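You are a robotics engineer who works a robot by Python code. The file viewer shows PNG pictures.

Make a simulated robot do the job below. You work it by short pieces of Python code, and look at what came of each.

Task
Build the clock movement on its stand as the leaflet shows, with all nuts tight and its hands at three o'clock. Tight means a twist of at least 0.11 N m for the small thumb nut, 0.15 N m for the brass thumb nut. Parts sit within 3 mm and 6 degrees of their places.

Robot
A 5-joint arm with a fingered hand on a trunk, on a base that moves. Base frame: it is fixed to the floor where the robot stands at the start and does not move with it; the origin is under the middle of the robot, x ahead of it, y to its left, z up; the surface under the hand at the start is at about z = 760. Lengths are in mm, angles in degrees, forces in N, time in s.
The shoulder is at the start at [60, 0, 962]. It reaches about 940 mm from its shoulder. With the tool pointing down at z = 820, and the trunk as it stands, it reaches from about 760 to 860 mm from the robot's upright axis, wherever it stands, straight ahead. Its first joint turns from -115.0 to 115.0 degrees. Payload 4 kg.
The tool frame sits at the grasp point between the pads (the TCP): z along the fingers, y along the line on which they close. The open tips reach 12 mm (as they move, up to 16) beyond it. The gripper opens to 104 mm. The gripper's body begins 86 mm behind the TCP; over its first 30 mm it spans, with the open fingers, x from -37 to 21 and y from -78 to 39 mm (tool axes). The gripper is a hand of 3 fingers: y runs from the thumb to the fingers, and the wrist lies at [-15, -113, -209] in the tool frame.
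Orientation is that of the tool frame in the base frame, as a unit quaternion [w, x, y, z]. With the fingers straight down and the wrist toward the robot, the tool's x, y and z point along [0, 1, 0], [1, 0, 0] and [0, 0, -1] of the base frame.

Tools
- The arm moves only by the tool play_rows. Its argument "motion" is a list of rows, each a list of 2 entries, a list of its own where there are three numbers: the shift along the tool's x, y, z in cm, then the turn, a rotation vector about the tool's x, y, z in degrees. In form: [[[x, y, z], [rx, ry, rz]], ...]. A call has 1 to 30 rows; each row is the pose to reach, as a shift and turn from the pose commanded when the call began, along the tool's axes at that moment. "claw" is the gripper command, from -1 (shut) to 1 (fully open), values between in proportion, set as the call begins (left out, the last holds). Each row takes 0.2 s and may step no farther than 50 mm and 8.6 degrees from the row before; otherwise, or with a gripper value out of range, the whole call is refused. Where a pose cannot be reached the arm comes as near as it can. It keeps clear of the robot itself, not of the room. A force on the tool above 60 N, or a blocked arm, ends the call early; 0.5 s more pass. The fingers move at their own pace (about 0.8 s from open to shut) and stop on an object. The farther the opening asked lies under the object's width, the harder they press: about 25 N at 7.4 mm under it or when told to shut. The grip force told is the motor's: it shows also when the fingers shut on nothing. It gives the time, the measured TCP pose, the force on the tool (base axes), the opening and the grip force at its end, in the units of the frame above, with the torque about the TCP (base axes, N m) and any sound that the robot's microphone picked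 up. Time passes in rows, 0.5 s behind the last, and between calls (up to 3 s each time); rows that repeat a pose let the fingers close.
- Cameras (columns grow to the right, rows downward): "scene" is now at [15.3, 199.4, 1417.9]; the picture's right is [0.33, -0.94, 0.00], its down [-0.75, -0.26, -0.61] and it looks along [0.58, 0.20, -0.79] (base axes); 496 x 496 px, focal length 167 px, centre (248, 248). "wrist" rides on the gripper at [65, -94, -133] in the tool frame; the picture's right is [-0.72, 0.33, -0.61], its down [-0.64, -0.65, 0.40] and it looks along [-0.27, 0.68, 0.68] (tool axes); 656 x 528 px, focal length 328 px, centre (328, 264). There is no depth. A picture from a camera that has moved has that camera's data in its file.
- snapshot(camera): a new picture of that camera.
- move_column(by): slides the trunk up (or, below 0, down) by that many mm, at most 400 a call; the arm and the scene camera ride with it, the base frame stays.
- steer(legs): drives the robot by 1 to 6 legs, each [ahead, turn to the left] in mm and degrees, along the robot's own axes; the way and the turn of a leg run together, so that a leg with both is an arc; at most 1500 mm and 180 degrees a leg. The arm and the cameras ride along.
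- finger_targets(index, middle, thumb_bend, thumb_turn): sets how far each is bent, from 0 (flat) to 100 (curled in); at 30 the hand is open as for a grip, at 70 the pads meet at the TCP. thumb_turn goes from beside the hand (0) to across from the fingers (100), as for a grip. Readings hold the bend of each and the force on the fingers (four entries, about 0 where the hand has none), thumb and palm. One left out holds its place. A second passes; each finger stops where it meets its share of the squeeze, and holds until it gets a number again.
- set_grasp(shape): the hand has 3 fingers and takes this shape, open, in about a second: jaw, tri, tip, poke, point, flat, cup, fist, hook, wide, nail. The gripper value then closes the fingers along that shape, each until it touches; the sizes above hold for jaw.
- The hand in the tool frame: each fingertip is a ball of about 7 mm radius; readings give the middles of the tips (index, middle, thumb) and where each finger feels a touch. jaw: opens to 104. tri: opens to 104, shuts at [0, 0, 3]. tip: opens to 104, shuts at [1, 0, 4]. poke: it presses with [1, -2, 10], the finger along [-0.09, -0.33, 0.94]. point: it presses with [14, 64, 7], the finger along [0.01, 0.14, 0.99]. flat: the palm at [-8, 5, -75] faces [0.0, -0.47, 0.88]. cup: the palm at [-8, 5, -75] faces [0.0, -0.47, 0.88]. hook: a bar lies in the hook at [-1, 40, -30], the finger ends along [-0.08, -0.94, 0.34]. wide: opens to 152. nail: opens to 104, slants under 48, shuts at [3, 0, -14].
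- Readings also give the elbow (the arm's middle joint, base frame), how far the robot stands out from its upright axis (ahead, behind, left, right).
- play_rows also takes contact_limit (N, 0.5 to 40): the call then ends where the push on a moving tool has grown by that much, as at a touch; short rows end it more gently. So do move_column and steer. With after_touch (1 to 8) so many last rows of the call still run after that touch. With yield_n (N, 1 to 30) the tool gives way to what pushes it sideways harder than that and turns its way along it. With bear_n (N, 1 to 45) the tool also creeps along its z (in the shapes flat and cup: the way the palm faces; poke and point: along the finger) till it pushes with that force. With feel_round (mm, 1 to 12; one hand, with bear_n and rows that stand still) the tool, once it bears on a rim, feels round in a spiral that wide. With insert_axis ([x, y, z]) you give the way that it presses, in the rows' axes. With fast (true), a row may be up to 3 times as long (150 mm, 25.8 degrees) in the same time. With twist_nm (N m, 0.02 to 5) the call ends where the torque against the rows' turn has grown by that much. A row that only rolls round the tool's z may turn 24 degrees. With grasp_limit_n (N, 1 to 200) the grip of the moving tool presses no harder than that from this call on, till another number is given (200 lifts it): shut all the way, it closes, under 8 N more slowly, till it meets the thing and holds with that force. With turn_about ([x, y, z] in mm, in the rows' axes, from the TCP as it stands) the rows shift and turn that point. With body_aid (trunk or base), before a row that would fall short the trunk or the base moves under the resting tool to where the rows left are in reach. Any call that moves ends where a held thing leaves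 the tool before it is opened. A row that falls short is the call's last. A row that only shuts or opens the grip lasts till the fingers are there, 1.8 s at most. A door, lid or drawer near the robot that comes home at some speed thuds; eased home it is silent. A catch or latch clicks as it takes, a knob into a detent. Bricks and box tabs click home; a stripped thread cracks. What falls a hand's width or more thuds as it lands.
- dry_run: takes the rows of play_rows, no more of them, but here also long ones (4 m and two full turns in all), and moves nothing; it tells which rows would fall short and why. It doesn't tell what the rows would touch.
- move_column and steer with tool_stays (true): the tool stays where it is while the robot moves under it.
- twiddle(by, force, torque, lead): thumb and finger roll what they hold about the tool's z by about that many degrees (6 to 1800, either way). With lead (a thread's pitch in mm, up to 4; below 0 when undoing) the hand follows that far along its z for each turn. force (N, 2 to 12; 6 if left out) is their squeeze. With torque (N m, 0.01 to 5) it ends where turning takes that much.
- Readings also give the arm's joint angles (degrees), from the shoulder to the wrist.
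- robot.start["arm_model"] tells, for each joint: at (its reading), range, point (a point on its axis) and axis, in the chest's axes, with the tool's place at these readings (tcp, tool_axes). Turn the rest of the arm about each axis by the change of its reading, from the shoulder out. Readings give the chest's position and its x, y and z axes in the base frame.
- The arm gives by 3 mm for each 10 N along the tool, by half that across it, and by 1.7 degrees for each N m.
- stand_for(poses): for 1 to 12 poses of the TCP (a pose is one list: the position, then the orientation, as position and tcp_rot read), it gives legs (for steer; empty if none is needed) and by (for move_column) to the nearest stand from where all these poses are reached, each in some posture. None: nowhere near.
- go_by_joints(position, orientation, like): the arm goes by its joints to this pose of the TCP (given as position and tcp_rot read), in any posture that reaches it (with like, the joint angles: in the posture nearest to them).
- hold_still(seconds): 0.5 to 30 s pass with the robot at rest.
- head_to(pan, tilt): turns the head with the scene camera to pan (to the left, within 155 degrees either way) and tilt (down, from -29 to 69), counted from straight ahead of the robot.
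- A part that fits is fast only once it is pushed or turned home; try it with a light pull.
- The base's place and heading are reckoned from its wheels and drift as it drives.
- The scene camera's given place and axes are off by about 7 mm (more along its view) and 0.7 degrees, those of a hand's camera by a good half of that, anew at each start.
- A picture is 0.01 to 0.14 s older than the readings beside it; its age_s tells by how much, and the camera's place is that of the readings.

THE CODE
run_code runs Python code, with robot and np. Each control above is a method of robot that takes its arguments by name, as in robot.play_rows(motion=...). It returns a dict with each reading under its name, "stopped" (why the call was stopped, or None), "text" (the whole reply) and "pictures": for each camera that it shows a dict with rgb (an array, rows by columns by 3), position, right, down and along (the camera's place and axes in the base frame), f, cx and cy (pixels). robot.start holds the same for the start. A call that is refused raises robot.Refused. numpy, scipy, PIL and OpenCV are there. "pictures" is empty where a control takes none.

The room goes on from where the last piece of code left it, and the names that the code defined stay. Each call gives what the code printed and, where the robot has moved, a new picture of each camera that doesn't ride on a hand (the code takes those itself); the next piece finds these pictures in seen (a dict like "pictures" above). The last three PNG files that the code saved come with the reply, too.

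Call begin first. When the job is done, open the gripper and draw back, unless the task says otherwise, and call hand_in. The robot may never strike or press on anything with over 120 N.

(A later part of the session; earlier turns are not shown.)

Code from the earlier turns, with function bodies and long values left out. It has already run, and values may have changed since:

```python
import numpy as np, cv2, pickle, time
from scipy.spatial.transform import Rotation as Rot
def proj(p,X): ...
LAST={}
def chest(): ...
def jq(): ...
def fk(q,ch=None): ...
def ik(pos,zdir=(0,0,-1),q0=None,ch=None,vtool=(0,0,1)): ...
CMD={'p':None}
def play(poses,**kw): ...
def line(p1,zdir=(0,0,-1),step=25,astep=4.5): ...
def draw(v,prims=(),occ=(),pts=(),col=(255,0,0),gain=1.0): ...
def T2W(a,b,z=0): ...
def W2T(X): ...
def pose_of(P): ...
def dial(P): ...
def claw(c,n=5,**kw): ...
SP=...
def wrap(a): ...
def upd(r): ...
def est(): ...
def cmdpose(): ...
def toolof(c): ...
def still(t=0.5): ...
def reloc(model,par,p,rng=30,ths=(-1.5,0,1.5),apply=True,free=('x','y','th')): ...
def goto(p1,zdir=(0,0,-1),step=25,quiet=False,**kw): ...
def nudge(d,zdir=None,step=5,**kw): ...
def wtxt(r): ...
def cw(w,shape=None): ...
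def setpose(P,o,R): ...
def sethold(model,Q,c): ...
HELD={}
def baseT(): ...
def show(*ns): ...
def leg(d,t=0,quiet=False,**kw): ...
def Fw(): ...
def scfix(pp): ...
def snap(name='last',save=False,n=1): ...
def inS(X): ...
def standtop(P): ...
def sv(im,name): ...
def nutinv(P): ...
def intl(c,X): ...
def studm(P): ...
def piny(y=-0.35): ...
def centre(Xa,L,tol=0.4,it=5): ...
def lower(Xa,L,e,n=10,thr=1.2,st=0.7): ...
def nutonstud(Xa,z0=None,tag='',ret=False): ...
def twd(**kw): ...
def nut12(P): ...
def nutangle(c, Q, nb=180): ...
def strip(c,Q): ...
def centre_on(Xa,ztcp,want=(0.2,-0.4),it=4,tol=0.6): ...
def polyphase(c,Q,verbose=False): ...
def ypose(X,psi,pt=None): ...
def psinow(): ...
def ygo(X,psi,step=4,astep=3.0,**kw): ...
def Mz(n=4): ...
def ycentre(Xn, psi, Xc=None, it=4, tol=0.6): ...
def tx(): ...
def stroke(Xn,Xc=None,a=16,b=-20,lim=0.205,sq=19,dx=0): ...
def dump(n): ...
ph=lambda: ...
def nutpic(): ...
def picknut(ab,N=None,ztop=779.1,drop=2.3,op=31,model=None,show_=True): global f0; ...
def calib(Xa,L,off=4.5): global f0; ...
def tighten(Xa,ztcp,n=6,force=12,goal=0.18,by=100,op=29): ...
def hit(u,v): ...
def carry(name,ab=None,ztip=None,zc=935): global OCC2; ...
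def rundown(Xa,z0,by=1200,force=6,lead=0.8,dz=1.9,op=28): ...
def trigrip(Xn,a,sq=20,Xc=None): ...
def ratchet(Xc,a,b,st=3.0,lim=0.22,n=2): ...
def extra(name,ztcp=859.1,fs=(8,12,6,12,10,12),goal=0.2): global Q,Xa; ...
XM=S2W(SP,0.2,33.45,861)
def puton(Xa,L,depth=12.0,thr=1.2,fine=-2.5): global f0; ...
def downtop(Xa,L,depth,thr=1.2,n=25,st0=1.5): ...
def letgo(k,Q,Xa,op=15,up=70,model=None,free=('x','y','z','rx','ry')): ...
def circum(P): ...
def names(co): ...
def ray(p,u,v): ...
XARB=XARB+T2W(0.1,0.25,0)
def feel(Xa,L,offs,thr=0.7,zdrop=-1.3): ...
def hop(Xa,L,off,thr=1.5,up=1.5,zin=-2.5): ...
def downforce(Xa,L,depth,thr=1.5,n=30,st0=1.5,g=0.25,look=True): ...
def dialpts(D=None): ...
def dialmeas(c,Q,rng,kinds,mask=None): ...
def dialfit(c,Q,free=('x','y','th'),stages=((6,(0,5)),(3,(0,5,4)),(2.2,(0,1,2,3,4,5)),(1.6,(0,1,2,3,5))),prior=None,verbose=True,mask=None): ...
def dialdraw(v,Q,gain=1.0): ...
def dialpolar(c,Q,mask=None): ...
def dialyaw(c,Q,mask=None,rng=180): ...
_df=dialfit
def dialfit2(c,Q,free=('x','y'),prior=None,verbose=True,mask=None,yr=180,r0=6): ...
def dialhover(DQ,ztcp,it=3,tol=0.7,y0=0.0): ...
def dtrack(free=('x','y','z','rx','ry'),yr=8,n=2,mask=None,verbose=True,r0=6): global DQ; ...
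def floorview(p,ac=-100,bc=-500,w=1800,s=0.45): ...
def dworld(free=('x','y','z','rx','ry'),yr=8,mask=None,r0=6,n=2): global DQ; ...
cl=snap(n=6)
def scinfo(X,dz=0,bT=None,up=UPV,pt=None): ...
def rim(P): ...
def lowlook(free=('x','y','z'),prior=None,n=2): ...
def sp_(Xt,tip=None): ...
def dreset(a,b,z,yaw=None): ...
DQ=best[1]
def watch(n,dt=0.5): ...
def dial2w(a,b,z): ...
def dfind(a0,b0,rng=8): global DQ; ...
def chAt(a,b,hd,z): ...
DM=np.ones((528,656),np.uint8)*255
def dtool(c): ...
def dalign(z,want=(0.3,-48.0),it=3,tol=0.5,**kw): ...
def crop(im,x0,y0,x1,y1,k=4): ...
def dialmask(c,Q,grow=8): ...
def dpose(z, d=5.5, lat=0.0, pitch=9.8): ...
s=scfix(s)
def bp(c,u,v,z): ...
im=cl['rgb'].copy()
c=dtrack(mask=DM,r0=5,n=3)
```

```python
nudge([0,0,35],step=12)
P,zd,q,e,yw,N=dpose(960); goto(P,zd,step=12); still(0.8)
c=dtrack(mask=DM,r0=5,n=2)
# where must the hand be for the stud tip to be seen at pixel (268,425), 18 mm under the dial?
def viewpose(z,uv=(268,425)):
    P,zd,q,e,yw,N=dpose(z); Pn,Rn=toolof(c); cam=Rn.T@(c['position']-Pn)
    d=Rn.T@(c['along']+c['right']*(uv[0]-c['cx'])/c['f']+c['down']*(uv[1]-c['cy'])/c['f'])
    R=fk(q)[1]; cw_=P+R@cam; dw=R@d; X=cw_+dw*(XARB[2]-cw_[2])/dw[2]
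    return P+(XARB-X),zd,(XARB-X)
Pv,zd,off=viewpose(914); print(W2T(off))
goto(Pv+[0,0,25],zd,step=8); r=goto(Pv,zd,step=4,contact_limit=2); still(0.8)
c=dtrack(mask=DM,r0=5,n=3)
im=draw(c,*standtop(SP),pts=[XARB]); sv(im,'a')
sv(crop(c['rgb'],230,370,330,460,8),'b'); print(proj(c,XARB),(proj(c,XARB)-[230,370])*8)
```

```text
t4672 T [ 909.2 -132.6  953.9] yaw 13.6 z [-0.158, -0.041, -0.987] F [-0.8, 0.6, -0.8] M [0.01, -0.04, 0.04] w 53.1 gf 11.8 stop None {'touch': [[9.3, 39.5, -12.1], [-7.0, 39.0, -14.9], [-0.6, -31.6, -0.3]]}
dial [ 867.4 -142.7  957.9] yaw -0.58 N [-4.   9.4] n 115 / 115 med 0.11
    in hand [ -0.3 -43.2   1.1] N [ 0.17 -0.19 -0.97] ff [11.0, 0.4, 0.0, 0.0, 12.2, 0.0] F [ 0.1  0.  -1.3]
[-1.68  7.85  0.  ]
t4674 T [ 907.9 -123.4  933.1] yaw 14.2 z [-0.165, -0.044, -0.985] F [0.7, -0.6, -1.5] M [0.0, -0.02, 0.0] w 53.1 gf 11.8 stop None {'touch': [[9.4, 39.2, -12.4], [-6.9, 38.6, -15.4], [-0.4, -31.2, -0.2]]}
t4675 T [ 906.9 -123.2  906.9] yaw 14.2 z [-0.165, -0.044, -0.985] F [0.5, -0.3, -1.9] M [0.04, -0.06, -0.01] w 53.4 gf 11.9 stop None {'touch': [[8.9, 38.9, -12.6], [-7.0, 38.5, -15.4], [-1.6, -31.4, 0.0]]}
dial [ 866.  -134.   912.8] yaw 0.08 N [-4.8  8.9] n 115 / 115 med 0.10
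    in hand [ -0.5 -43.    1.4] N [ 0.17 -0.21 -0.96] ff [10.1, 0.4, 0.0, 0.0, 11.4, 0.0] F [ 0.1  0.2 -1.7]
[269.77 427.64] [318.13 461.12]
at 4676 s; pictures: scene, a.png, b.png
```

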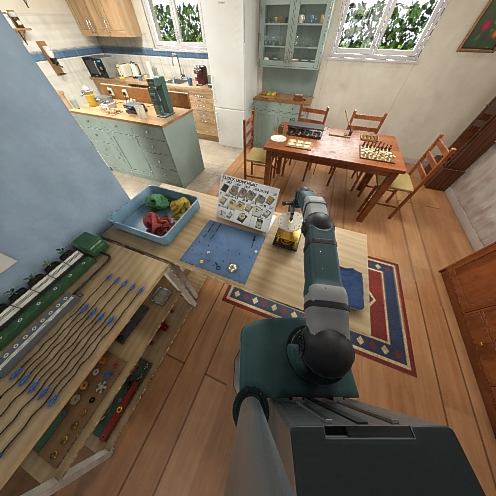

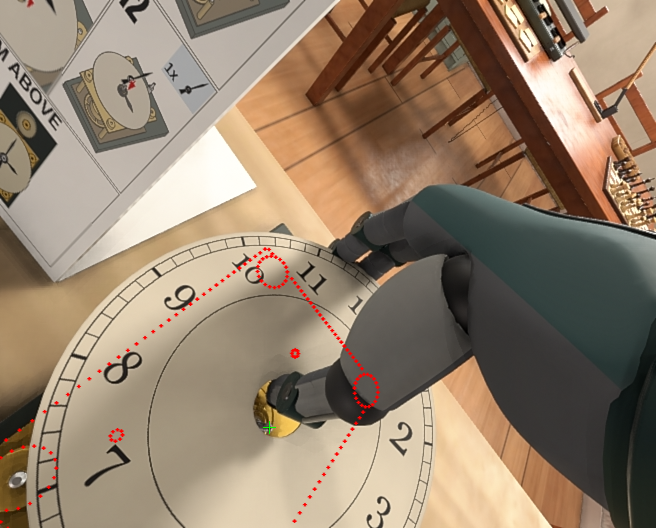

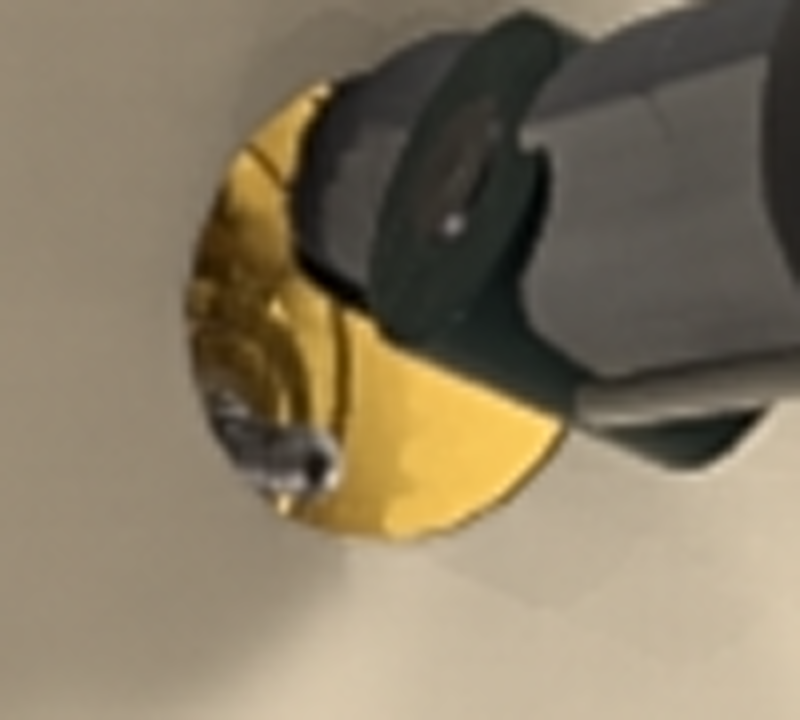

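```python
f0=Fw()
def dstat(c):
    o,R=pose_of(DQ); u=T2W(np.cos(np.radians(14.7)),np.sin(np.radians(14.7)),0); v=np.array([-u[1],u[0],0])
    e=o-XARB; print('   off radial %.1f lateral %.1f z %.1f'%(e@u,e@v,o[2]),'F',(Fw()-f0).round(1)); return e@u,e@v,o[2],u,v
P,zd,q,e,yw,N=dpose(912,d=5.5,pitch=11); goto(P,zd,step=4,contact_limit=2); still(0.7)
for z in (912,903,896):
    for i in range(3):
        c=dtrack(mask=DM,r0=4,n=2); er,el,zz,u,v=dstat(c)
        dd=(5.5-er)*u+(0-el)*v+[0,0,z-zz]
        if np.linalg.norm(dd[:2])<0.7 and abs(dd[2])<1.2: break
        r=nudge(dd*[0.8,0.8,1],step=2,contact_limit=2); still(0.7)
        if r['stopped']: break
    if r['stopped']: break
sv(crop(c['rgb'],230,370,330,460,8),'b'); print((proj(c,XARB)-[230,370])*8)
```

```text
STOPPED stopped in row 2: the force on the tool changed by as much as was asked; the commanded pose now lies on the row's line, as far along as the tool got
t4677 T [ 905.9 -124.9  908.7] yaw 14.0 z [-0.169, -0.044, -0.985] F [-2.7, 0.9, 1.9] M [-0.07, 0.11, -0.12] w 39.8 gf 11.7 stop stopped in row 2: the force on the tool changed by as much as was asked; the commanded pose now lies on the row's line, as far along as the tool got {'touch': [[11.3, 31.6, -42.3], None, [0.7, -23.8, 1.5]], 'stopped in row 2': "the force on the tool changed by as much as was asked; the commanded pose now lies on the row's line, as far along as the tool got"}
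dial [ 864.4 -133.7  917. ] yaw -3.27 N [3.8 8.2] n 8 / 20 med 1.10
    in hand [  1.8 -43.8  -0.9] N [ 0.12 -0.08 -0.99] ff [9.0, 0.0, 0.1, 0.0, 11.2, 0.1] F [-2.6  1.2  1.8]
   off radial 5.2 lateral 9.6 z 917.0 F [-2.7  1.   3.5]
STOPPED stopped in row 3: the force on the tool changed by as much as was asked; the commanded pose now lies on the row's line, as far along as the tool got
[296.47 423.78]
at 4680 s; pictures: scene, b.png
```

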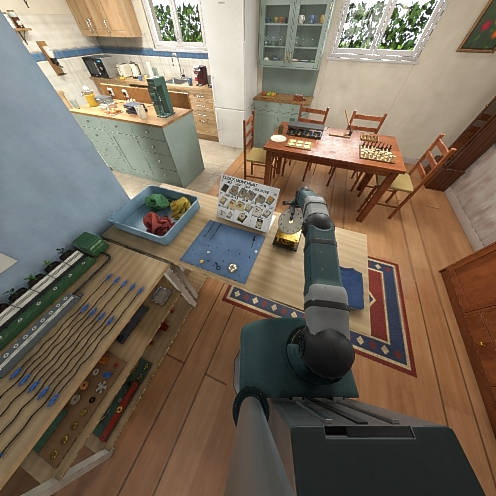

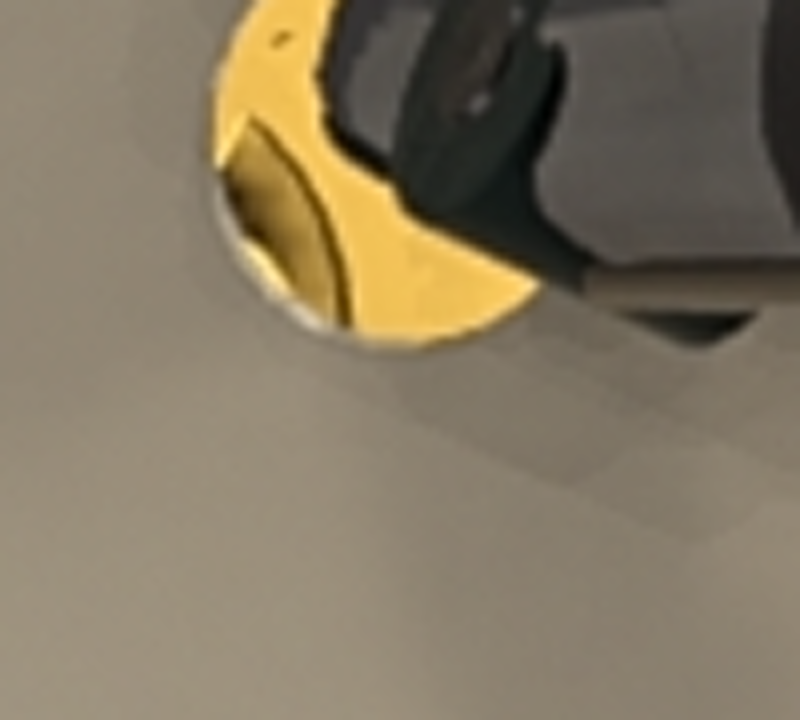

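```python
still(0.5); print(wtxt(LAST), Fw()-f0, W2T(est()[0]))
c=snap(n=2)
sv(draw(c,*standtop(SP),pts=[XARB]),'a')
s=scfix(robot.snapshot(camera='scene')['pictures']['scene'])
sv(crop(s['rgb'],255,185,335,265,10),'b')
```

```text
['ft_force: [-3.6, 0.2, 1.1]', 'mean force: [-3.33, 0.62, 1.6]', 'moment: [-0.09, 0.09, -0.1]', 'grip_width: 39.2', 'grip_force: 11.7', 'shape: tri', 'bend: [55.0, 58.0, 55.0, 100.0]', 'finger forces: [9.2, 0.0, 0.0, 0.0, 11.9, 0.0]', 'fingertips: [[9.2, 25.9, 2.7], [-8.7, 22.6, 2.1], [0.4, -27.6, 3.3]]', 'touch: [[11.3, 32.5, -42.2], -, [-0.5, -23.4, 0.9]]'] [-2.85  1.73  3.29] [ 905.24 -124.87  907.33]
at 4680 s; pictures: scene, a.png, b.png
```

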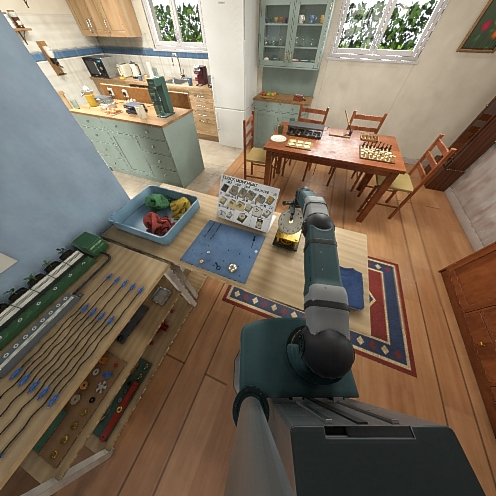

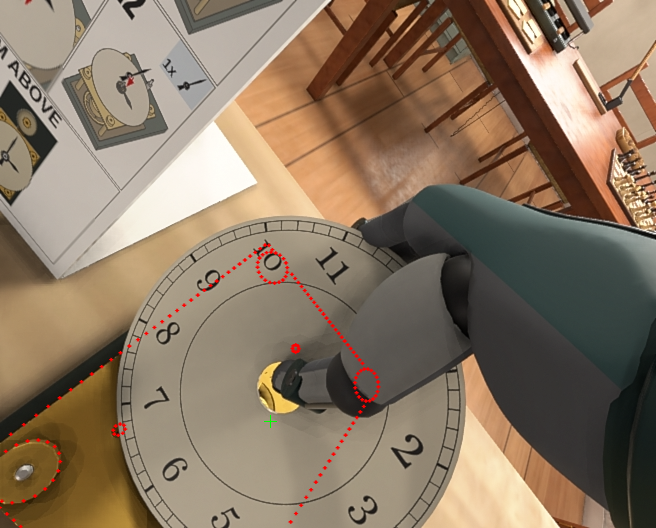

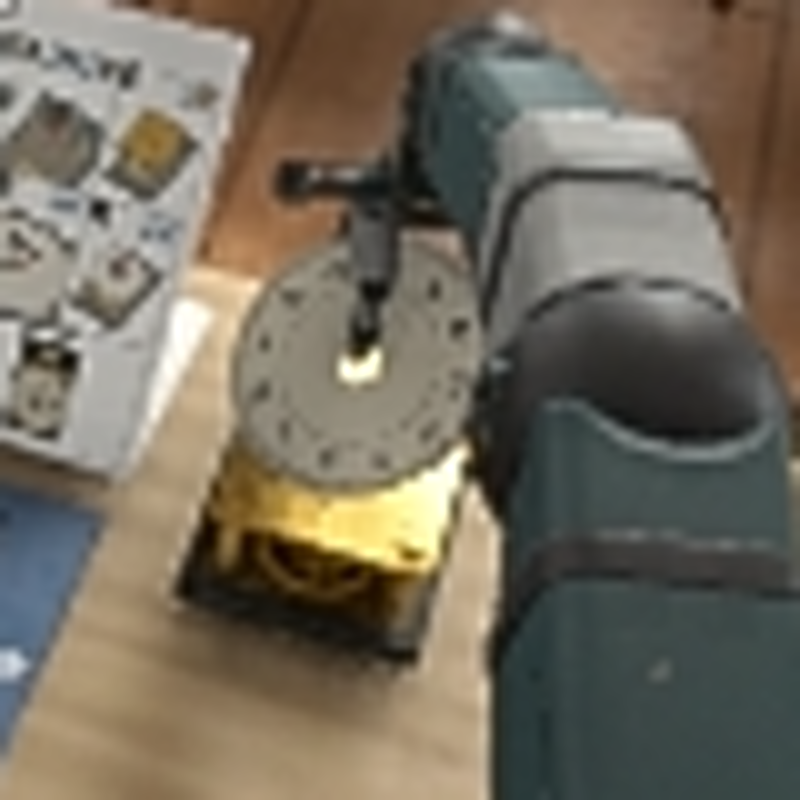

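```python
P,R=toolof(c)
# initial guess from the contacts
th_=np.array([-0.5,-23.4,0.9]); ix=np.array([11.3,32.5,-42.2]); w=(ix-th_)/np.linalg.norm(ix-th_)
best=None
DM2=DM.copy()
for roll in (-10,0,10,20):
    n=np.cross([1,0,0],w); n=-n if n[2]>0 else n; n/=np.linalg.norm(n)
    n=Rot.from_rotvec(w*np.radians(roll)).apply(n)
    o=th_-11.55*w+n*1.0
    x=HELD['R'][:,0]; x=x-n*(x@n); x/=np.linalg.norm(x)
    Rd=np.c_[x,np.cross(n,x),n]
    Q=setpose(DQ,P+R@o,R@Rd)
    try:
        Q=_df(c,Q,free=('x','y','z','rx','ry'),stages=((10,(0,5)),(6,(0,5)),(3,(0,5,4)),(2.2,(0,1,2,4,5))),verbose=True,mask=DM2)
        if best is None or dialfit.n>best[0]: best=(dialfit.n,Q)
    except Exception as e: print(e)
DQ=dialfit2(c,best[1],free=('x','y','z','rx','ry'),yr=30,mask=DM2,r0=3); sethold(dial,DQ,c); print(HELD['o'],HELD['R'][:,2])
def feet():
    o,Rd=pose_of(DQ)
    for nm,(a,b) in (('L',(-45,40)),('R',(-45,-40)),('F',(55,0))):
        print(nm,'pin',inS(o+Rd@[a,b,-25.4]).round(1),end='; ')
    print(); print('centre',inS(o).round(1),'stud tip in dial',(Rd.T@(XARB+[0,0,1]-o)).round(1))
    a=np.radians(np.arange(0,360,5)); E=o+np.c_[85*np.cos(a),85*np.sin(a),0*a-2.1]@Rd.T; print('lowest rim',inS(E[E[:,2].argmin()]).round(1))
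feet()
sv(dialdraw(c,DQ),'a')
```

```text
dial [ 872.8 -133.9  902.6] yaw -3.08 N [-33.7  17.3] n 117 / 121 med 0.08
dial [ 872.7 -133.9  902.6] yaw -6.26 N [-33.8  17.3] n 123 / 128 med 0.09
dial [ 872.8 -133.9  902.6] yaw -8.25 N [-33.7  17.3] n 122 / 128 med 0.08
dial [ 876.8 -135.1  910. ] yaw -9.10 N [-24.5   9. ] n 28 / 64 med 0.74
dial [ 872.9 -133.9  902.7] yaw -6.35 N [-33.6  17.3] n 143 / 146 med 0.09
[ -0.81 -32.33  10.4 ] [ 0.43 -0.63 -0.65]
L pin [ -1.9  40.9 846.3]; R pin [-17.2 -35.2 865.7]; F pin [ 69.5   2.6 917.3]; 
centre [ 11.2  10.6 902.7] stud tip in dial [-14.2  -9.8  -3.3]
lowest rim [-45.1  37.7 845.1]
at 4680 s; pictures: a.png
```

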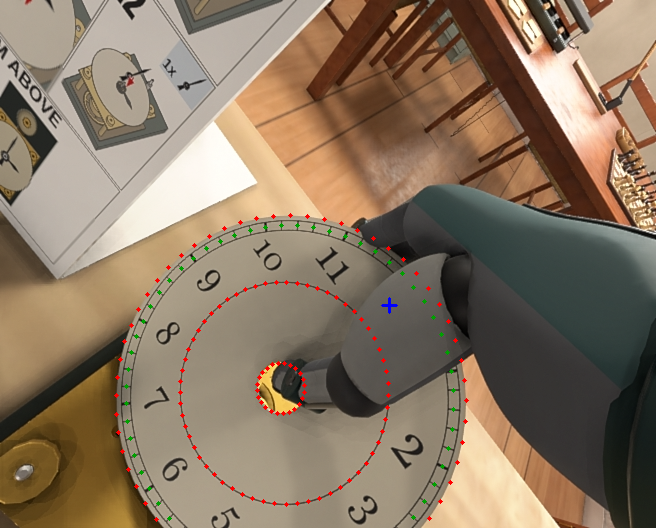

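```python
def dfit(n=2,pic=None):
    global DQ
    c=snap(n=n)
    Q=_df(c,DQ,free=('x','y','z','rx','ry'),stages=((10,(0,5)),(7,(0,5)),(5,(0,5)),(3,(0,5,4)),(2.2,(0,1,2,4,5))),verbose=False,mask=DM)
    DQ=dialfit2(c,Q,free=('x','y','z','rx','ry'),yr=15,mask=DM,r0=3); sethold(dial,DQ,c)
    feet(); o,Rd=pose_of(DQ); P,R=toolof(c)
    B=P+R@np.array(LAST['fingertips'][2]); dfit.B=Rd.T@(B-o); dfit.Bw=B
    print('   thumb in dial',dfit.B.round(1),'w',LAST['grip_width'],'ff',[LAST['finger forces'][i] for i in (0,1,4)],'F',(Fw()-f0).round(1),LAST.get('touch'))
    if pic: sv(dialdraw(c,DQ),pic)
    return c
c=dfit()
r=claw(-1,3,grasp_limit_n=8); still(0.6); c=dfit()
r=claw(-1,3,grasp_limit_n=5); still(0.6); c=dfit(pic='a')
```

```text
dial [ 872.9 -133.9  902.7] yaw -6.35 N [-33.6  17.3] n 143 / 146 med 0.09
L pin [ -1.9  40.9 846.3]; R pin [-17.2 -35.2 865.7]; F pin [ 69.5   2.6 917.3]; 
centre [ 11.2  10.6 902.7] stud tip in dial [-14.2  -9.8  -3.3]
lowest rim [-45.1  37.7 845.1]
   thumb in dial [8.1 2.  2.2] w 39.2 ff [9.2, 0.0, 11.9] F [-2.8  1.7  3.3] [[11.3, 32.5, -42.2], None, [-0.5, -23.4, 0.9]]
dial [ 872.7 -134.   902.7] yaw -5.46 N [-32.8  15.1] n 143 / 145 med 0.10
L pin [ -4.1  42.3 847.7]; R pin [-17.3 -34.7 864.8]; F pin [ 69.8   3.3 915.6]; 
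centre [ 11.   10.4 902.7] stud tip in dial [-14.   -9.7  -3.3]
lowest rim [-47.3  38.2 847.4]
   thumb in dial [7.  1.5 3. ] w 40.9 ff [6.3, 0.0, 8.1] F [-1.9  1.4  2.7] [[11.1, 32.3, -42.3], None, [-1.8, -23.7, 1.0]]
dial [ 872.6 -134.   902.9] yaw -5.99 N [-32.9  16.9] n 143 / 145 med 0.08
L pin [ -3.4  41.  847. ]; R pin [-17.9 -35.3 866.2]; F pin [ 69.4   2.7 916.5]; 
centre [ 10.9  10.4 902.9] stud tip in dial [-14.   -9.5  -3.8]
lowest rim [-46.6  37.7 846.5]
   thumb in dial [7.2 0.9 2.9] w 42.5 ff [4.0, 0.0, 5.4] F [-1.2  1.   2.4] [[11.3, 32.9, -41.1], None, [-0.7, -23.8, 1.4]]
at 4683 s; pictures: scene, a.png
```

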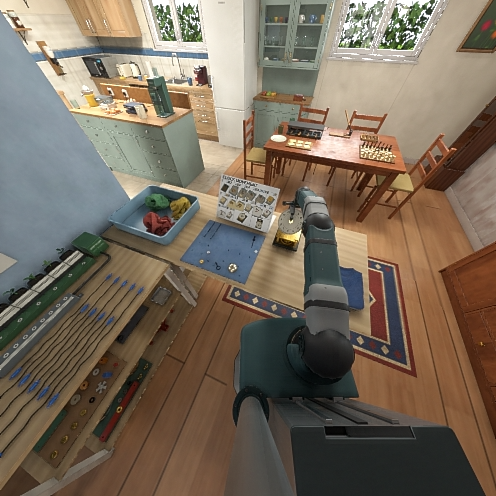

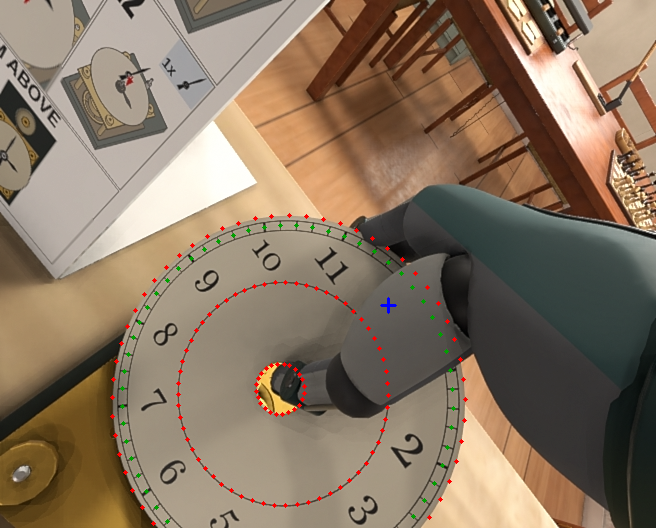

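```python
def ostep(w,dw,tgt=(6.0,1.5,-1.5),mx=3.0,lim=5,go=True):
    o,Rd=pose_of(DQ); P,R=est()
    d=Rd@(np.array(tgt)-dfit.B); n=np.linalg.norm(d)
    if n>mx: d*=mx/n
    d=d*go+R[:,1]*dw/2
    p,Rc=cmdpose()
    poses=line(p+d,Rc[:,2],step=max(0.3,np.linalg.norm(d)/3))
    r=play(poses+[poses[-1]]*2,claw=cw(w),grasp_limit_n=lim)
    still(0.5); print('--- w',w,'d',W2T(d).round(1),r['stopped'])
    return dfit()
c=ostep(47,4,mx=1.5)
c=ostep(51,4,mx=2)
sv(dialdraw(c,DQ),'a')
```

```text
--- w 47 d [ 2.5  0.2 -1.7] None
dial [ 874.7 -133.4  901.5] yaw -8.11 N [-29.1  19.6] n 142 / 145 med 0.10
L pin [ -3.   41.1 845.8]; R pin [-20.5 -33.8 867.7]; F pin [ 71.8   0.2 911.6]; 
centre [ 13.   11.  901.5] stud tip in dial [-14.6 -10.8  -3.2]
lowest rim [-42.4  46.5 847.8]
   thumb in dial [7.4 0.1 4.2] w 47.6 ff [0.9, 0.0, 1.9] F [-1.5  0.   1.9] [[11.0, 35.2, -34.5], None, [-1.8, -26.1, 1.1]]
--- w 51 d [ 2.6  0.3 -2.2] None
dial [ 875.1 -133.9  900.4] yaw -9.01 N [-25.8  20.6] n 133 / 135 med 0.10
L pin [ -5.1  40.9 845.7]; R pin [-23.3 -33.4 868.9]; F pin [ 72.4  -1.9 907. ]; 
centre [ 13.5  10.5 900.4] stud tip in dial [-14.2 -10.7  -3.1]
lowest rim [-39.7  53.4 849.8]
   thumb in dial [5.9 0.  1.7] w 50.8 ff [0.5, 0.0, 0.7] F [-0.7  0.1  1.6] [[12.9, 35.8, -30.2], None, [-1.6, -28.3, -0.6]]
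at 4687 s; pictures: scene, a.png
```

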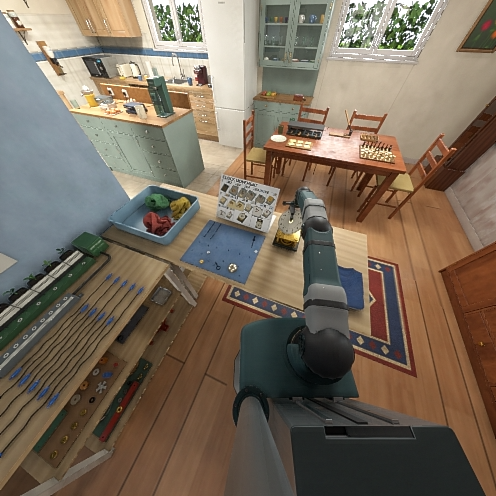

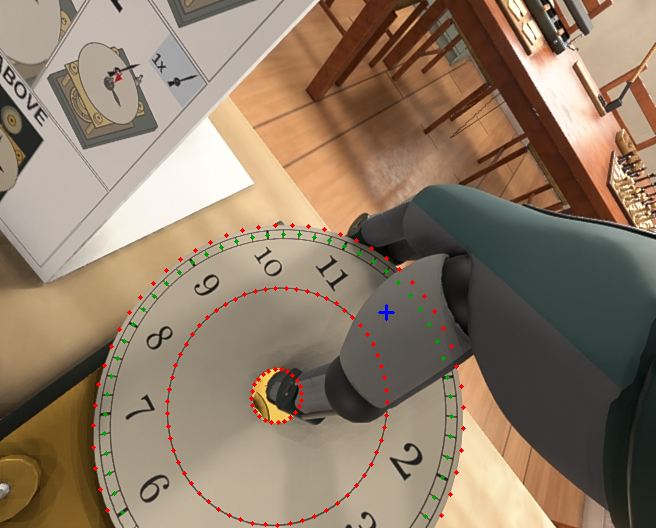

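```python
c=ostep(54.5,3.5,mx=3,tgt=(6.2,1.0,-2.5))
c=ostep(58,3.5,mx=3,tgt=(6.2,1.0,-2.5))
c=ostep(61.5,3.5,mx=3,tgt=(6.2,1.0,-2.5))
sv(dialdraw(c,DQ),'a')
```

```text
--- w 54.5 d [ 3.3 -0.  -2.8] None
dial [ 876.4 -134.5  899.9] yaw -10.36 N [-22.4  22.1] n 127 / 128 med 0.11
L pin [ -5.6  40.5 845.9]; R pin [-25.3 -32.9 871. ]; F pin [ 73.5  -4.6 903.4]; 
centre [ 14.7   9.9 899.9] stud tip in dial [-14.9 -10.6  -3.2]
lowest rim [-34.4  59.7 851.6]
   thumb in dial [5.3 0.1 0.2] w 54.3 ff [0.3, 0.1, 0.8] F [-0.6 -0.6  1.2] [None, None, [-2.7, -29.7, -1.4]]
--- w 58 d [ 3.7  0.1 -2.4] None
dial [ 879.6 -136.3  900.7] yaw -9.68 N [-10.6  16.2] n 56 / 78 med 0.14
L pin [-13.2  44.9 856.5]; R pin [-28.5 -31.1 876.5]; F pin [ 75.6  -6.6 889.3]; 
centre [ 17.9   8.1 900.7] stud tip in dial [-17.7  -9.1  -5.4]
lowest rim [-21.9  76.6 870. ]
   thumb in dial [1.6 2.5 1.5] w 59.2 ff [0.3, 0.0, 0.8] F [-0.2  0.3  1. ] [None, None, [-3.2, -31.8, -0.6]]
--- w 61.5 d [ 4.  -1.1 -1.4] None
dial [ 879.8 -135.9  898. ] yaw -13.28 N [-14.2  23. ] n 57 / 73 med 0.19
L pin [ -6.6  41.3 847.3]; R pin [-28.5 -30.7 874.3]; F pin [ 75.5 -10.6 893.7]; 
centre [ 18.1   8.4 898. ] stud tip in dial [-16.8 -10.9  -2.6]
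lowest rim [-20.9  71.3 856.1]
   thumb in dial [4.7 0.2 1.2] w 63.2 ff [0.4, 0.0, 1.1] F [-0.7  0.3  1.7] [[11.4, 37.4, -16.3], None, [-3.7, -34.6, -0.6]]
at 4693 s; pictures: scene, a.png
```

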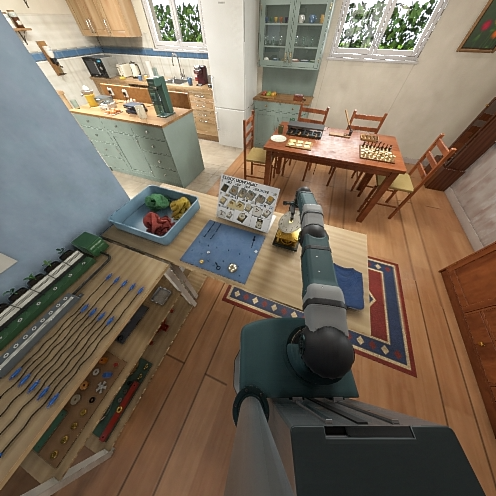

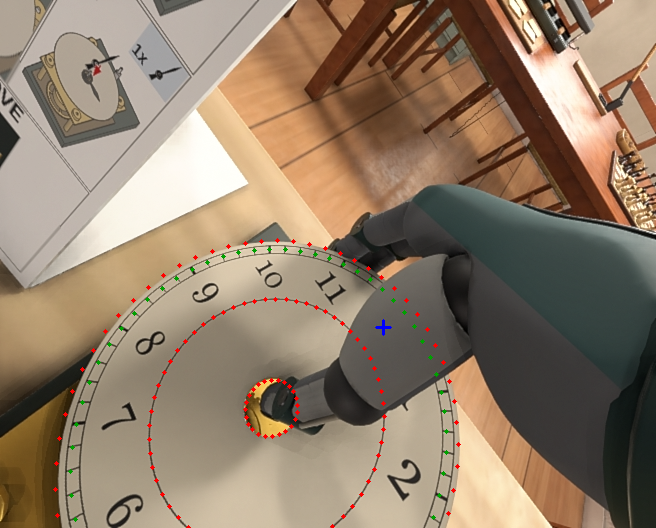

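```python
def dfit(n=2,pic=None,c=None):
    global DQ
    c=snap(n=n) if c is None else c
    best=None; o0,R0=pose_of(DQ)
    for rv in ((0,0,0),(5,0,0),(-5,0,0),(0,5,0),(0,-5,0)):
      for dz in (0,-2.5):
        Q=setpose(DQ,o0+[0,0,dz],Rot.from_rotvec(np.radians(rv)).as_matrix()@R0)
        try:
            Q=_df(c,Q,free=('x','y','z','rx','ry'),stages=((10,(0,5)),(7,(0,5)),(5,(0,5)),(3,(0,5,4)),(2.2,(0,1,2,4,5)),(1.6,(0,1,2,4,5))),verbose=False,mask=DM)
        except Exception: continue
        if best is None or dialfit.n>best[0]: best=(dialfit.n,Q)
        if best[0]>125: break
      if best is not None and best[0]>125: break
    DQ=dialfit2(c,best[1],free=('x','y','z','rx','ry'),yr=15,mask=DM,r0=3); sethold(dial,DQ,c)
    feet(); o,Rd=pose_of(DQ); P,R=toolof(c)
    B=P+R@np.array(LAST['fingertips'][2]); dfit.B=Rd.T@(B-o); dfit.Bw=B
    print('   thumb in dial',dfit.B.round(1),'w',LAST['grip_width'],'ff',[LAST['finger forces'][i] for i in (0,1,4)],'F',(Fw()-f0).round(1),LAST.get('touch'))
    if pic: sv(dialdraw(c,DQ),pic)
    return c
c=dfit(n=3,pic='a'); print(HELD['o'],HELD['R'][:,2],LAST['fingertips'])
sv(crop(c['rgb'],220,220,400,460,4),'b')
```

```text
dial [ 879.6 -135.3  898. ] yaw -13.60 N [-14.7  24.9] n 119 / 121 med 0.09
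L pin [ -5.9  40.3 845.8]; R pin [-28.7 -30.6 875.1]; F pin [ 75.2 -10.5 895.1]; 
centre [ 18.    9.1 898. ] stud tip in dial [-16.6 -11.4  -2.9]
lowest rim [-20.   70.6 853.3]
   thumb in dial [ 5.  -0.4  0.8] w 63.2 ff [0.4, 0.0, 1.1] F [-0.7  0.3  1.7] [[11.4, 37.4, -16.3], None, [-3.7, -34.6, -0.6]]
[  1.81 -43.48   6.32] [ 0.48 -0.3  -0.82] [[9.1, 39.3, 4.4], [-8.0, 37.3, 4.1], [0.1, -40.0, 3.1]]
at 4693 s; pictures: a.png, b.png
```

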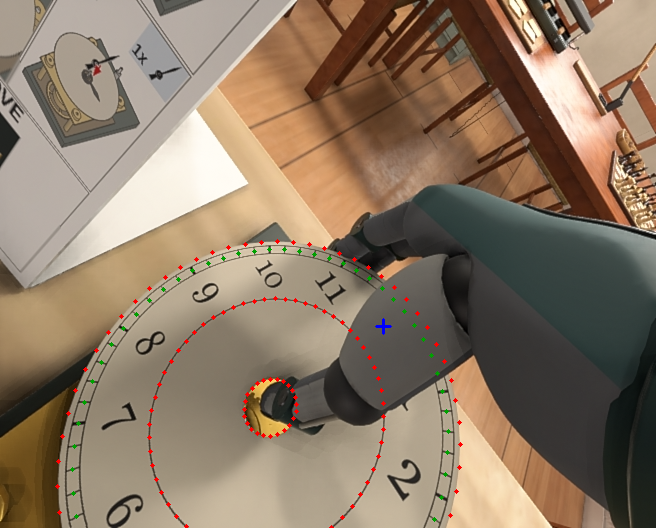

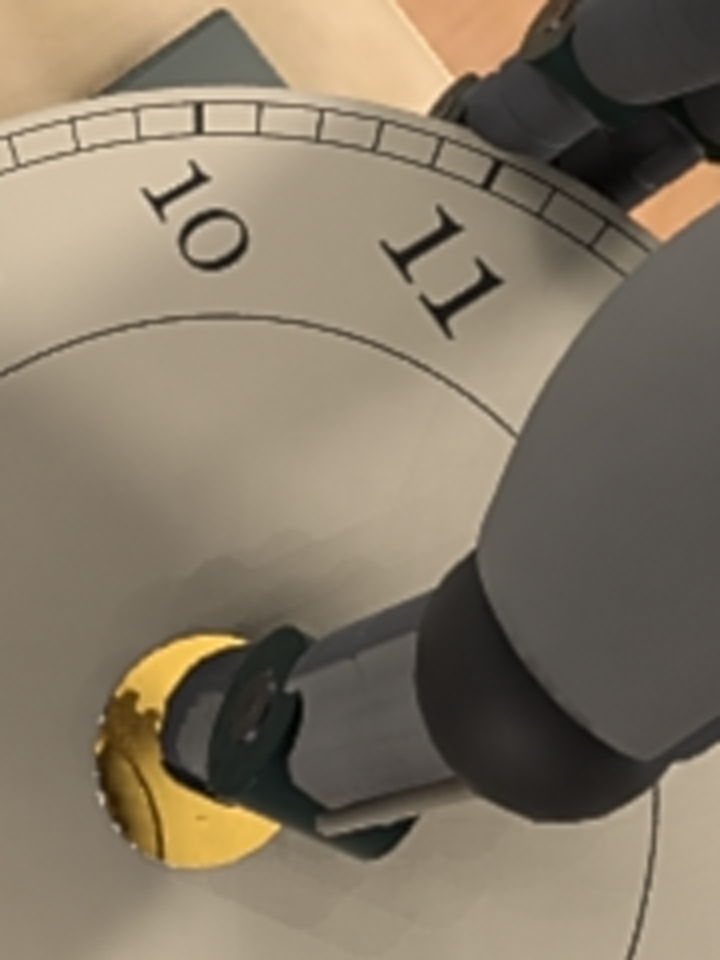

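```python
def mstep(dT,w=None,dw=0,lim=5):
    P,R=est(); d=T2W(*dT)+R[:,1]*dw/2
    p,Rc=cmdpose()
    poses=line(p+d,Rc[:,2],step=max(0.3,np.linalg.norm(d)/3))
    kw={} if w is None else dict(claw=cw(w),grasp_limit_n=lim)
    r=play(poses+[poses[-1]]*2,**kw)
    still(0.5); print('--- w',w,'d',W2T(d).round(1),r['stopped'])
    c=dfit(); print('   in hand',HELD['o'].round(1),HELD['R'][:,2].round(2)); return c
c=mstep((1.5,2,-3.5))
c=mstep((1.5,2,-3.0),65,3.5)
sv(dialdraw(c,DQ),'a')
```

```text
--- w None d [ 1.5  2.  -3.5] None
dial [ 882.4 -133.2  897.1] yaw -12.14 N [-13.6  25.1] n 118 / 118 med 0.10
L pin [ -5.2  41.5 845.4]; R pin [-25.9 -29.5 876. ]; F pin [ 78.2  -7.5 892.7]; 
centre [ 20.7  11.1 897.1] stud tip in dial [-18.9 -13.7  -2.8]
lowest rim [-13.2  75.3 852.9]
   thumb in dial [ 3.7  1.2 -0.7] w 62.7 ff [0.8, 0.1, 0.2] F [0.1 0.2 1.4] [[10.1, 37.2, -15.6], None, [-3.0, -32.1, -2.3]]
   in hand [  0.8 -43.3   3.8] [ 0.48 -0.28 -0.83]
Traceback (most recent call last):
  File "code455", line 10, in <module>
    c=mstep((1.5,2,-3.0),65,3.5)
  File "code455", line 4, in mstep
    poses=line(p+d,Rc[:,2],step=max(0.3,np.linalg.norm(d)/3))
Exception: unreachable [896.69 260.89 889.9 ] [ 8.22 89.82 12.29 51.15  0.21] 1.9
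at 4695 s; pictures: scene
```

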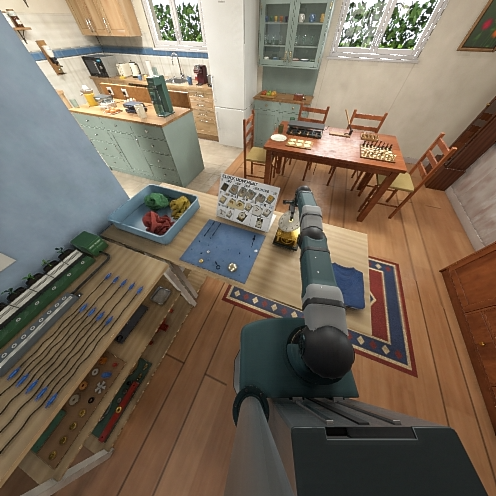

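```python
print(jq(),W2T(cmdpose()[0]),W2T(cmdpose()[1][:,2]))
o,Rd=pose_of(DQ); Lw=o+Rd@[-45,40,-25.4]; Sw=XARB+[0,0,1]
ax=(Lw-Sw)/np.linalg.norm(Lw-Sw)
u=T2W(np.cos(np.radians(15)),np.sin(np.radians(15)),0); v=np.array([-u[1],u[0],0])
for ang in (0,5,10,15,20,25,30):
    Rr=Rot.from_rotvec(ax*np.radians(ang)).as_matrix()
    o2=Sw+Rr@(o-Sw); R2=Rr@Rd; n=R2[:,2]
    Lrel=R2@[-45,40,-25.4]; Lf=XARB*[1,1,0]+5.5*u+[0,0,888]+Lrel
    Q=setpose(DQ,o2,R2)
    print(ang,'C',inS(o2).round(1),'pitch %.1f roll %.1f'%(np.degrees(np.arctan2(-n@u,n[2])),np.degrees(np.arcsin(n@v))),'yaw %.1f'%wrap(Q['th']-SP['th']),'L final',inS(Lf).round(1),'r %.1f'%np.linalg.norm((Lf-XM)[:2]),'F',inS(o2+R2@[55,0,-25.4]).round(0))
```

```text
[ 8.4 86.9 17.4 48.9 -0.2] [ 922.84 -123.3   893.21] [-0.18 -0.04 -0.98]
0 C [ 20.7  11.1 897.1] pitch 7.6 roll 29.0 yaw -12.1 L final [-20.5  32.  836.3] r 20.8 F [ 78.  -7. 893.]
5 C [ 21.5   9.8 895.9] pitch 2.3 roll 28.9 yaw -15.1 L final [-21.4  33.3 837.5] r 21.6 F [ 77. -13. 888.]
10 C [ 22.2   8.3 894.6] pitch -3.0 roll 28.5 yaw -18.1 L final [-22.   34.8 838.8] r 22.3 F [ 76. -18. 884.]
15 C [ 22.7   6.8 893.3] pitch -8.3 roll 27.8 yaw -21.0 L final [-22.5  36.2 840.1] r 22.9 F [ 74. -23. 880.]
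20 C [ 23.    5.3 892. ] pitch -13.4 roll 26.7 yaw -24.0 L final [-22.8  37.8 841.5] r 23.4 F [ 71. -28. 876.]
25 C [ 23.1   3.8 890.6] pitch -18.3 roll 25.2 yaw -27.0 L final [-23.   39.3 842.8] r 23.9 F [ 68. -33. 873.]
30 C [ 23.1   2.2 889.3] pitch -23.1 roll 23.5 yaw -30.0 L final [-22.9  40.9 844.1] r 24.3 F [ 65. -37. 869.]
at 4695 s; pictures: none, as the robot has not moved
```

```python
WC=[61.5]; PITCH=[np.degrees(np.arcsin(-cmdpose()[1][:,2]@u))]; print(PITCH)
def zdirp(p): 
    b=chest()[0]; uu=(XARB-b); uu[2]=0; uu/=np.linalg.norm(uu)
    return -np.sin(np.radians(p))*uu+[0,0,-np.cos(np.radians(p))]
def tstep(dT=(0,0,0),pitch=None,w=None,lim=5,n=3,fit=True,**kw):
    p,Rc=cmdpose(); w0=WC[0]; w1=w0 if w is None else w
    pitch=PITCH[0] if pitch is None else pitch
    B=p+Rc@[0,-(w0/2+8),3]+T2W(*dT); zd=zdirp(pitch); P=p; q=None
    for i in range(3):
        q,e=ik(P,zd,q0=q); Rq=fk(q)[1]; P=B-Rq@[0,-(w1/2+8),3]
    poses=line(P,zd,step=max(0.3,np.linalg.norm(P-p)/n),astep=1.5)
    if w is not None: kw.update(claw=cw(w),grasp_limit_n=lim)
    r=play(poses+[poses[-1]]*(2 if w is not None else 0),**kw); WC[0]=w1; PITCH[0]=pitch
    print('--- w',w,'pitch',pitch,dT,r['stopped'],jq())
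    if fit:
        still(0.5); c=dfit(); print('   in hand',HELD['o'].round(1),HELD['R'][:,2].round(2)); return c
c=tstep((0,0,-1),8,64.5)
c=tstep((0,0,-1.5),5,67.5)
sv(dialdraw(c,DQ),'a')
```

```text
[np.float64(10.474191613031431)]
--- w 64.5 pitch 8 (0, 0, -1) None [ 8.4 80.7 30.4 39.7 -0.7]
dial [ 882.4 -134.2  897.3] yaw -13.19 N [-12.1  25.5] n 117 / 117 med 0.10
L pin [ -5.6  41.  846. ]; R pin [-27.2 -29.5 877.2]; F pin [ 77.7  -9.8 891.8]; 
centre [ 20.7  10.1 897.3] stud tip in dial [-18.9 -13.   -3.1]
lowest rim [-12.6  75.  853.6]
   thumb in dial [ 4.3  2.7 -1.3] w 65.5 ff [0.3, 0.1, 0.0] F [-0.1 -1.   1.6] None
   in hand [  0.7 -44.7   2.4] [ 0.48 -0.21 -0.85]
--- w 67.5 pitch 5 (0, 0, -1.5) None [ 8.4 77.7 37.2 32.9 -0.5]
dial [ 883.7 -133.8  895.9] yaw -14.20 N [-8.9 26.2] n 114 / 114 med 0.08
L pin [ -5.8  41.8 845.7]; R pin [-28.  -27.7 878.4]; F pin [ 78.  -11.2 887.9]; 
centre [ 22.   10.5 895.9] stud tip in dial [-19.4 -14.2  -3.2]
lowest rim [  2.5  81.3 853. ]
   thumb in dial [ 3.4  2.9 -2.4] w 68.6 ff [0.3, 0.0, 0.1] F [ 0.  -0.5  1.5] None
   in hand [  0.3 -46.6   0.8] [ 0.48 -0.11 -0.87]
at 4698 s; pictures: scene, a.png
```

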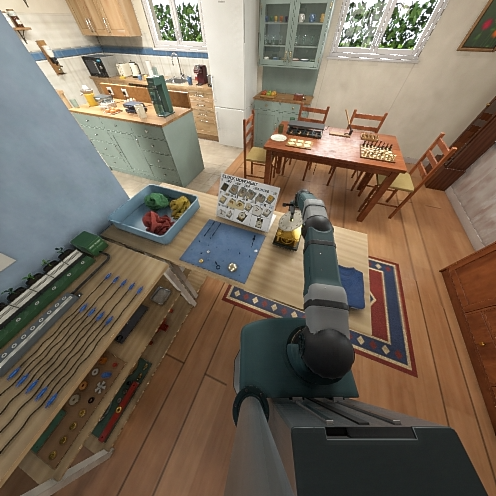

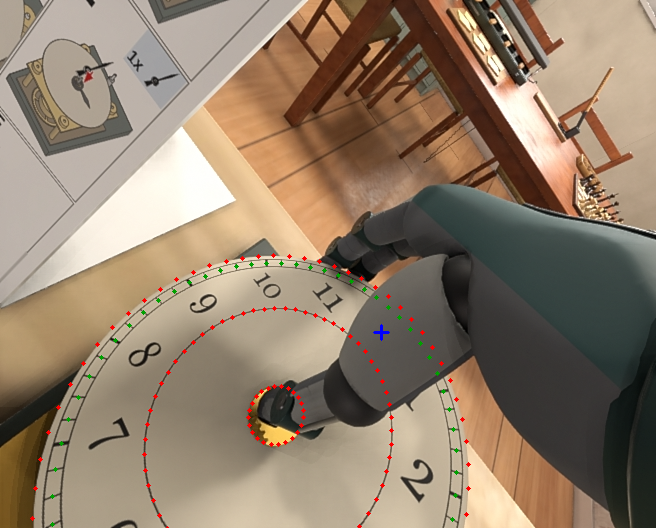

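```python
r=claw(-1,3,grasp_limit_n=5); r=claw(-1,2,grasp_limit_n=7.9)
c=dfit(n=1); print('   in hand',HELD['o'].round(1),HELD['R'][:,2].round(2))
WC[0]=61
DQ['z']+=6
c=tstep((0,0,7),n=3)
sv(dialdraw(c,DQ),'a')
```

```text
dial [ 885.3 -132.   897.3] yaw -13.23 N [-12.   25.4] n 117 / 117 med 0.09
L pin [ -2.6  43.2 846.1]; R pin [-24.3 -27.2 877.2]; F pin [ 80.6  -7.7 891.7]; 
centre [ 23.7  12.3 897.3] stud tip in dial [-21.3 -15.7  -3.5]
lowest rim [ -9.6  77.3 853.8]
   thumb in dial [ 6.3  3.4 -4.2] w 52.2 ff [3.3, 3.5, 7.8] F [-0.4 -0.2  1.8] [[10.7, 37.6, -10.1], [-5.7, 37.4, -19.9], [1.2, -33.2, -1.8]]
   in hand [  1.5 -44.6  -0.1] [ 0.48 -0.17 -0.86]
--- w None pitch 5 (0, 0, 7) None [ 8.3 76.9 37.5 33.3 -0.4]
dial [ 888.9 -132.   903. ] yaw -10.46 N [-19.7  19.8] n 67 / 72 med 0.14
L pin [  4.2  45.4 851.6]; R pin [-14.5 -29.  874.3]; F pin [ 86.   -2.5 902.7]; 
centre [ 27.2  12.3 903. ] stud tip in dial [-27.1 -14.9  -3. ]
lowest rim [-24.2  64.4 859.7]
   thumb in dial [ 6.6  3.2 -3.9] w 45.1 ff [6.2, 0.3, 7.4] F [-1.   0.3  1.8] [[11.1, 37.7, -22.9], [-6.6, 37.3, -31.0], [0.0, -30.5, -2.5]]
   in hand [  0.6 -41.5   1.5] [ 0.42 -0.32 -0.85]
at 4702 s; pictures: scene, a.png
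```

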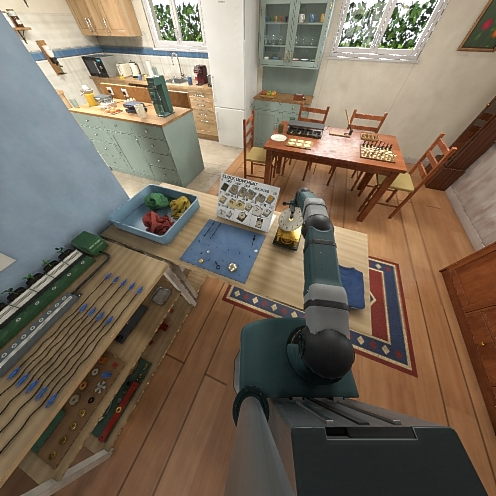

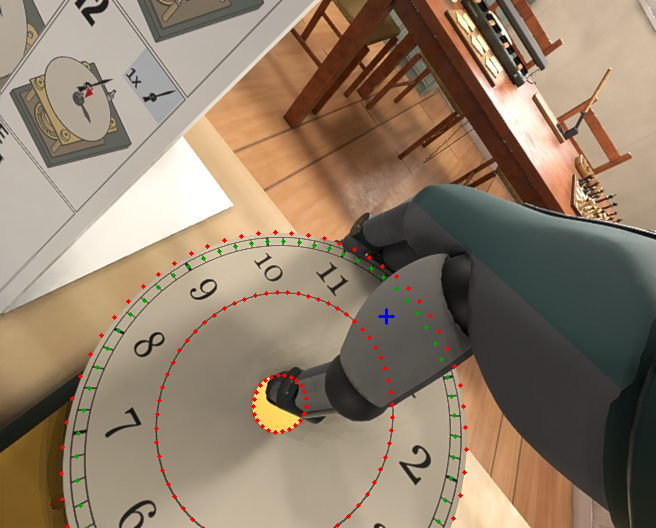

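```python
c=dfit(n=2)
WC[0]=45
c=tstep((0,-3,-1),n=2)
c=tstep((-1,-3,-1),n=2)
sv(dialdraw(c,DQ),'a')
```

```text
dial [ 888.9 -132.   903. ] yaw -10.45 N [-19.8  20. ] n 68 / 72 med 0.13
L pin [  4.2  45.3 851.5]; R pin [-14.4 -29.  874.3]; F pin [ 86.   -2.5 902.8]; 
centre [ 27.2  12.3 903. ] stud tip in dial [-27.  -15.   -2.9]
lowest rim [-24.1  64.3 859.5]
   thumb in dial [ 6.6  3.2 -3.9] w 45.1 ff [6.2, 0.3, 7.4] F [-1.   0.3  1.8] [[11.1, 37.7, -22.9], [-6.6, 37.3, -31.0], [0.0, -30.5, -2.5]]
--- w None pitch 5 (0, -3, -1) None [ 8.5 76.5 38.2 33.1 -0.4]
dial [ 887.8 -133.5  902.6] yaw -10.68 N [-19.1  17.3] n 122 / 123 med 0.09
L pin [  2.3  46.4 853.3]; R pin [-15.8 -29.2 872.4]; F pin [ 84.9  -3.8 900.8]; 
centre [ 26.1  10.8 902.6] stud tip in dial [-25.9 -13.7  -2.4]
lowest rim [-31.   59.4 862.6]
   thumb in dial [ 6.4  3.  -5.4] w 44.0 ff [6.0, 0.9, 7.6] F [-0.4  1.1  2.1] [[11.5, 37.7, -24.1], [-6.4, 37.1, -31.3], [-0.2, -30.0, -3.7]]
   in hand [  1.6 -41.4   0.8] [ 0.37 -0.33 -0.87]
--- w None pitch 5 (-1, -3, -1) None [ 8.9 75.7 40.1 31.8 -0.5]
dial [ 887.1 -137.7  904.3] yaw -8.61 N [-17.2   4.6] n 118 / 118 med 0.08
L pin [ -3.1  50.1 864.8]; R pin [-15.6 -28.8 867.8]; F pin [ 84.8  -3.  897.1]; 
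centre [ 25.4   6.6 904.3] stud tip in dial [-26.2  -9.8  -2.9]
lowest rim [-52.5  25.3 876. ]
   thumb in dial [ 6.3  1.6 -8.2] w 43.0 ff [4.3, 1.8, 6.8] F [-1.   0.4  2.5] [[9.6, 37.5, -27.8], [-8.1, 36.7, -31.1], [-1.0, -29.8, -5.7]]
   in hand [  0.7 -41.7  -1.4] [ 0.14 -0.35 -0.93]
at 4704 s; pictures: scene, a.png
```

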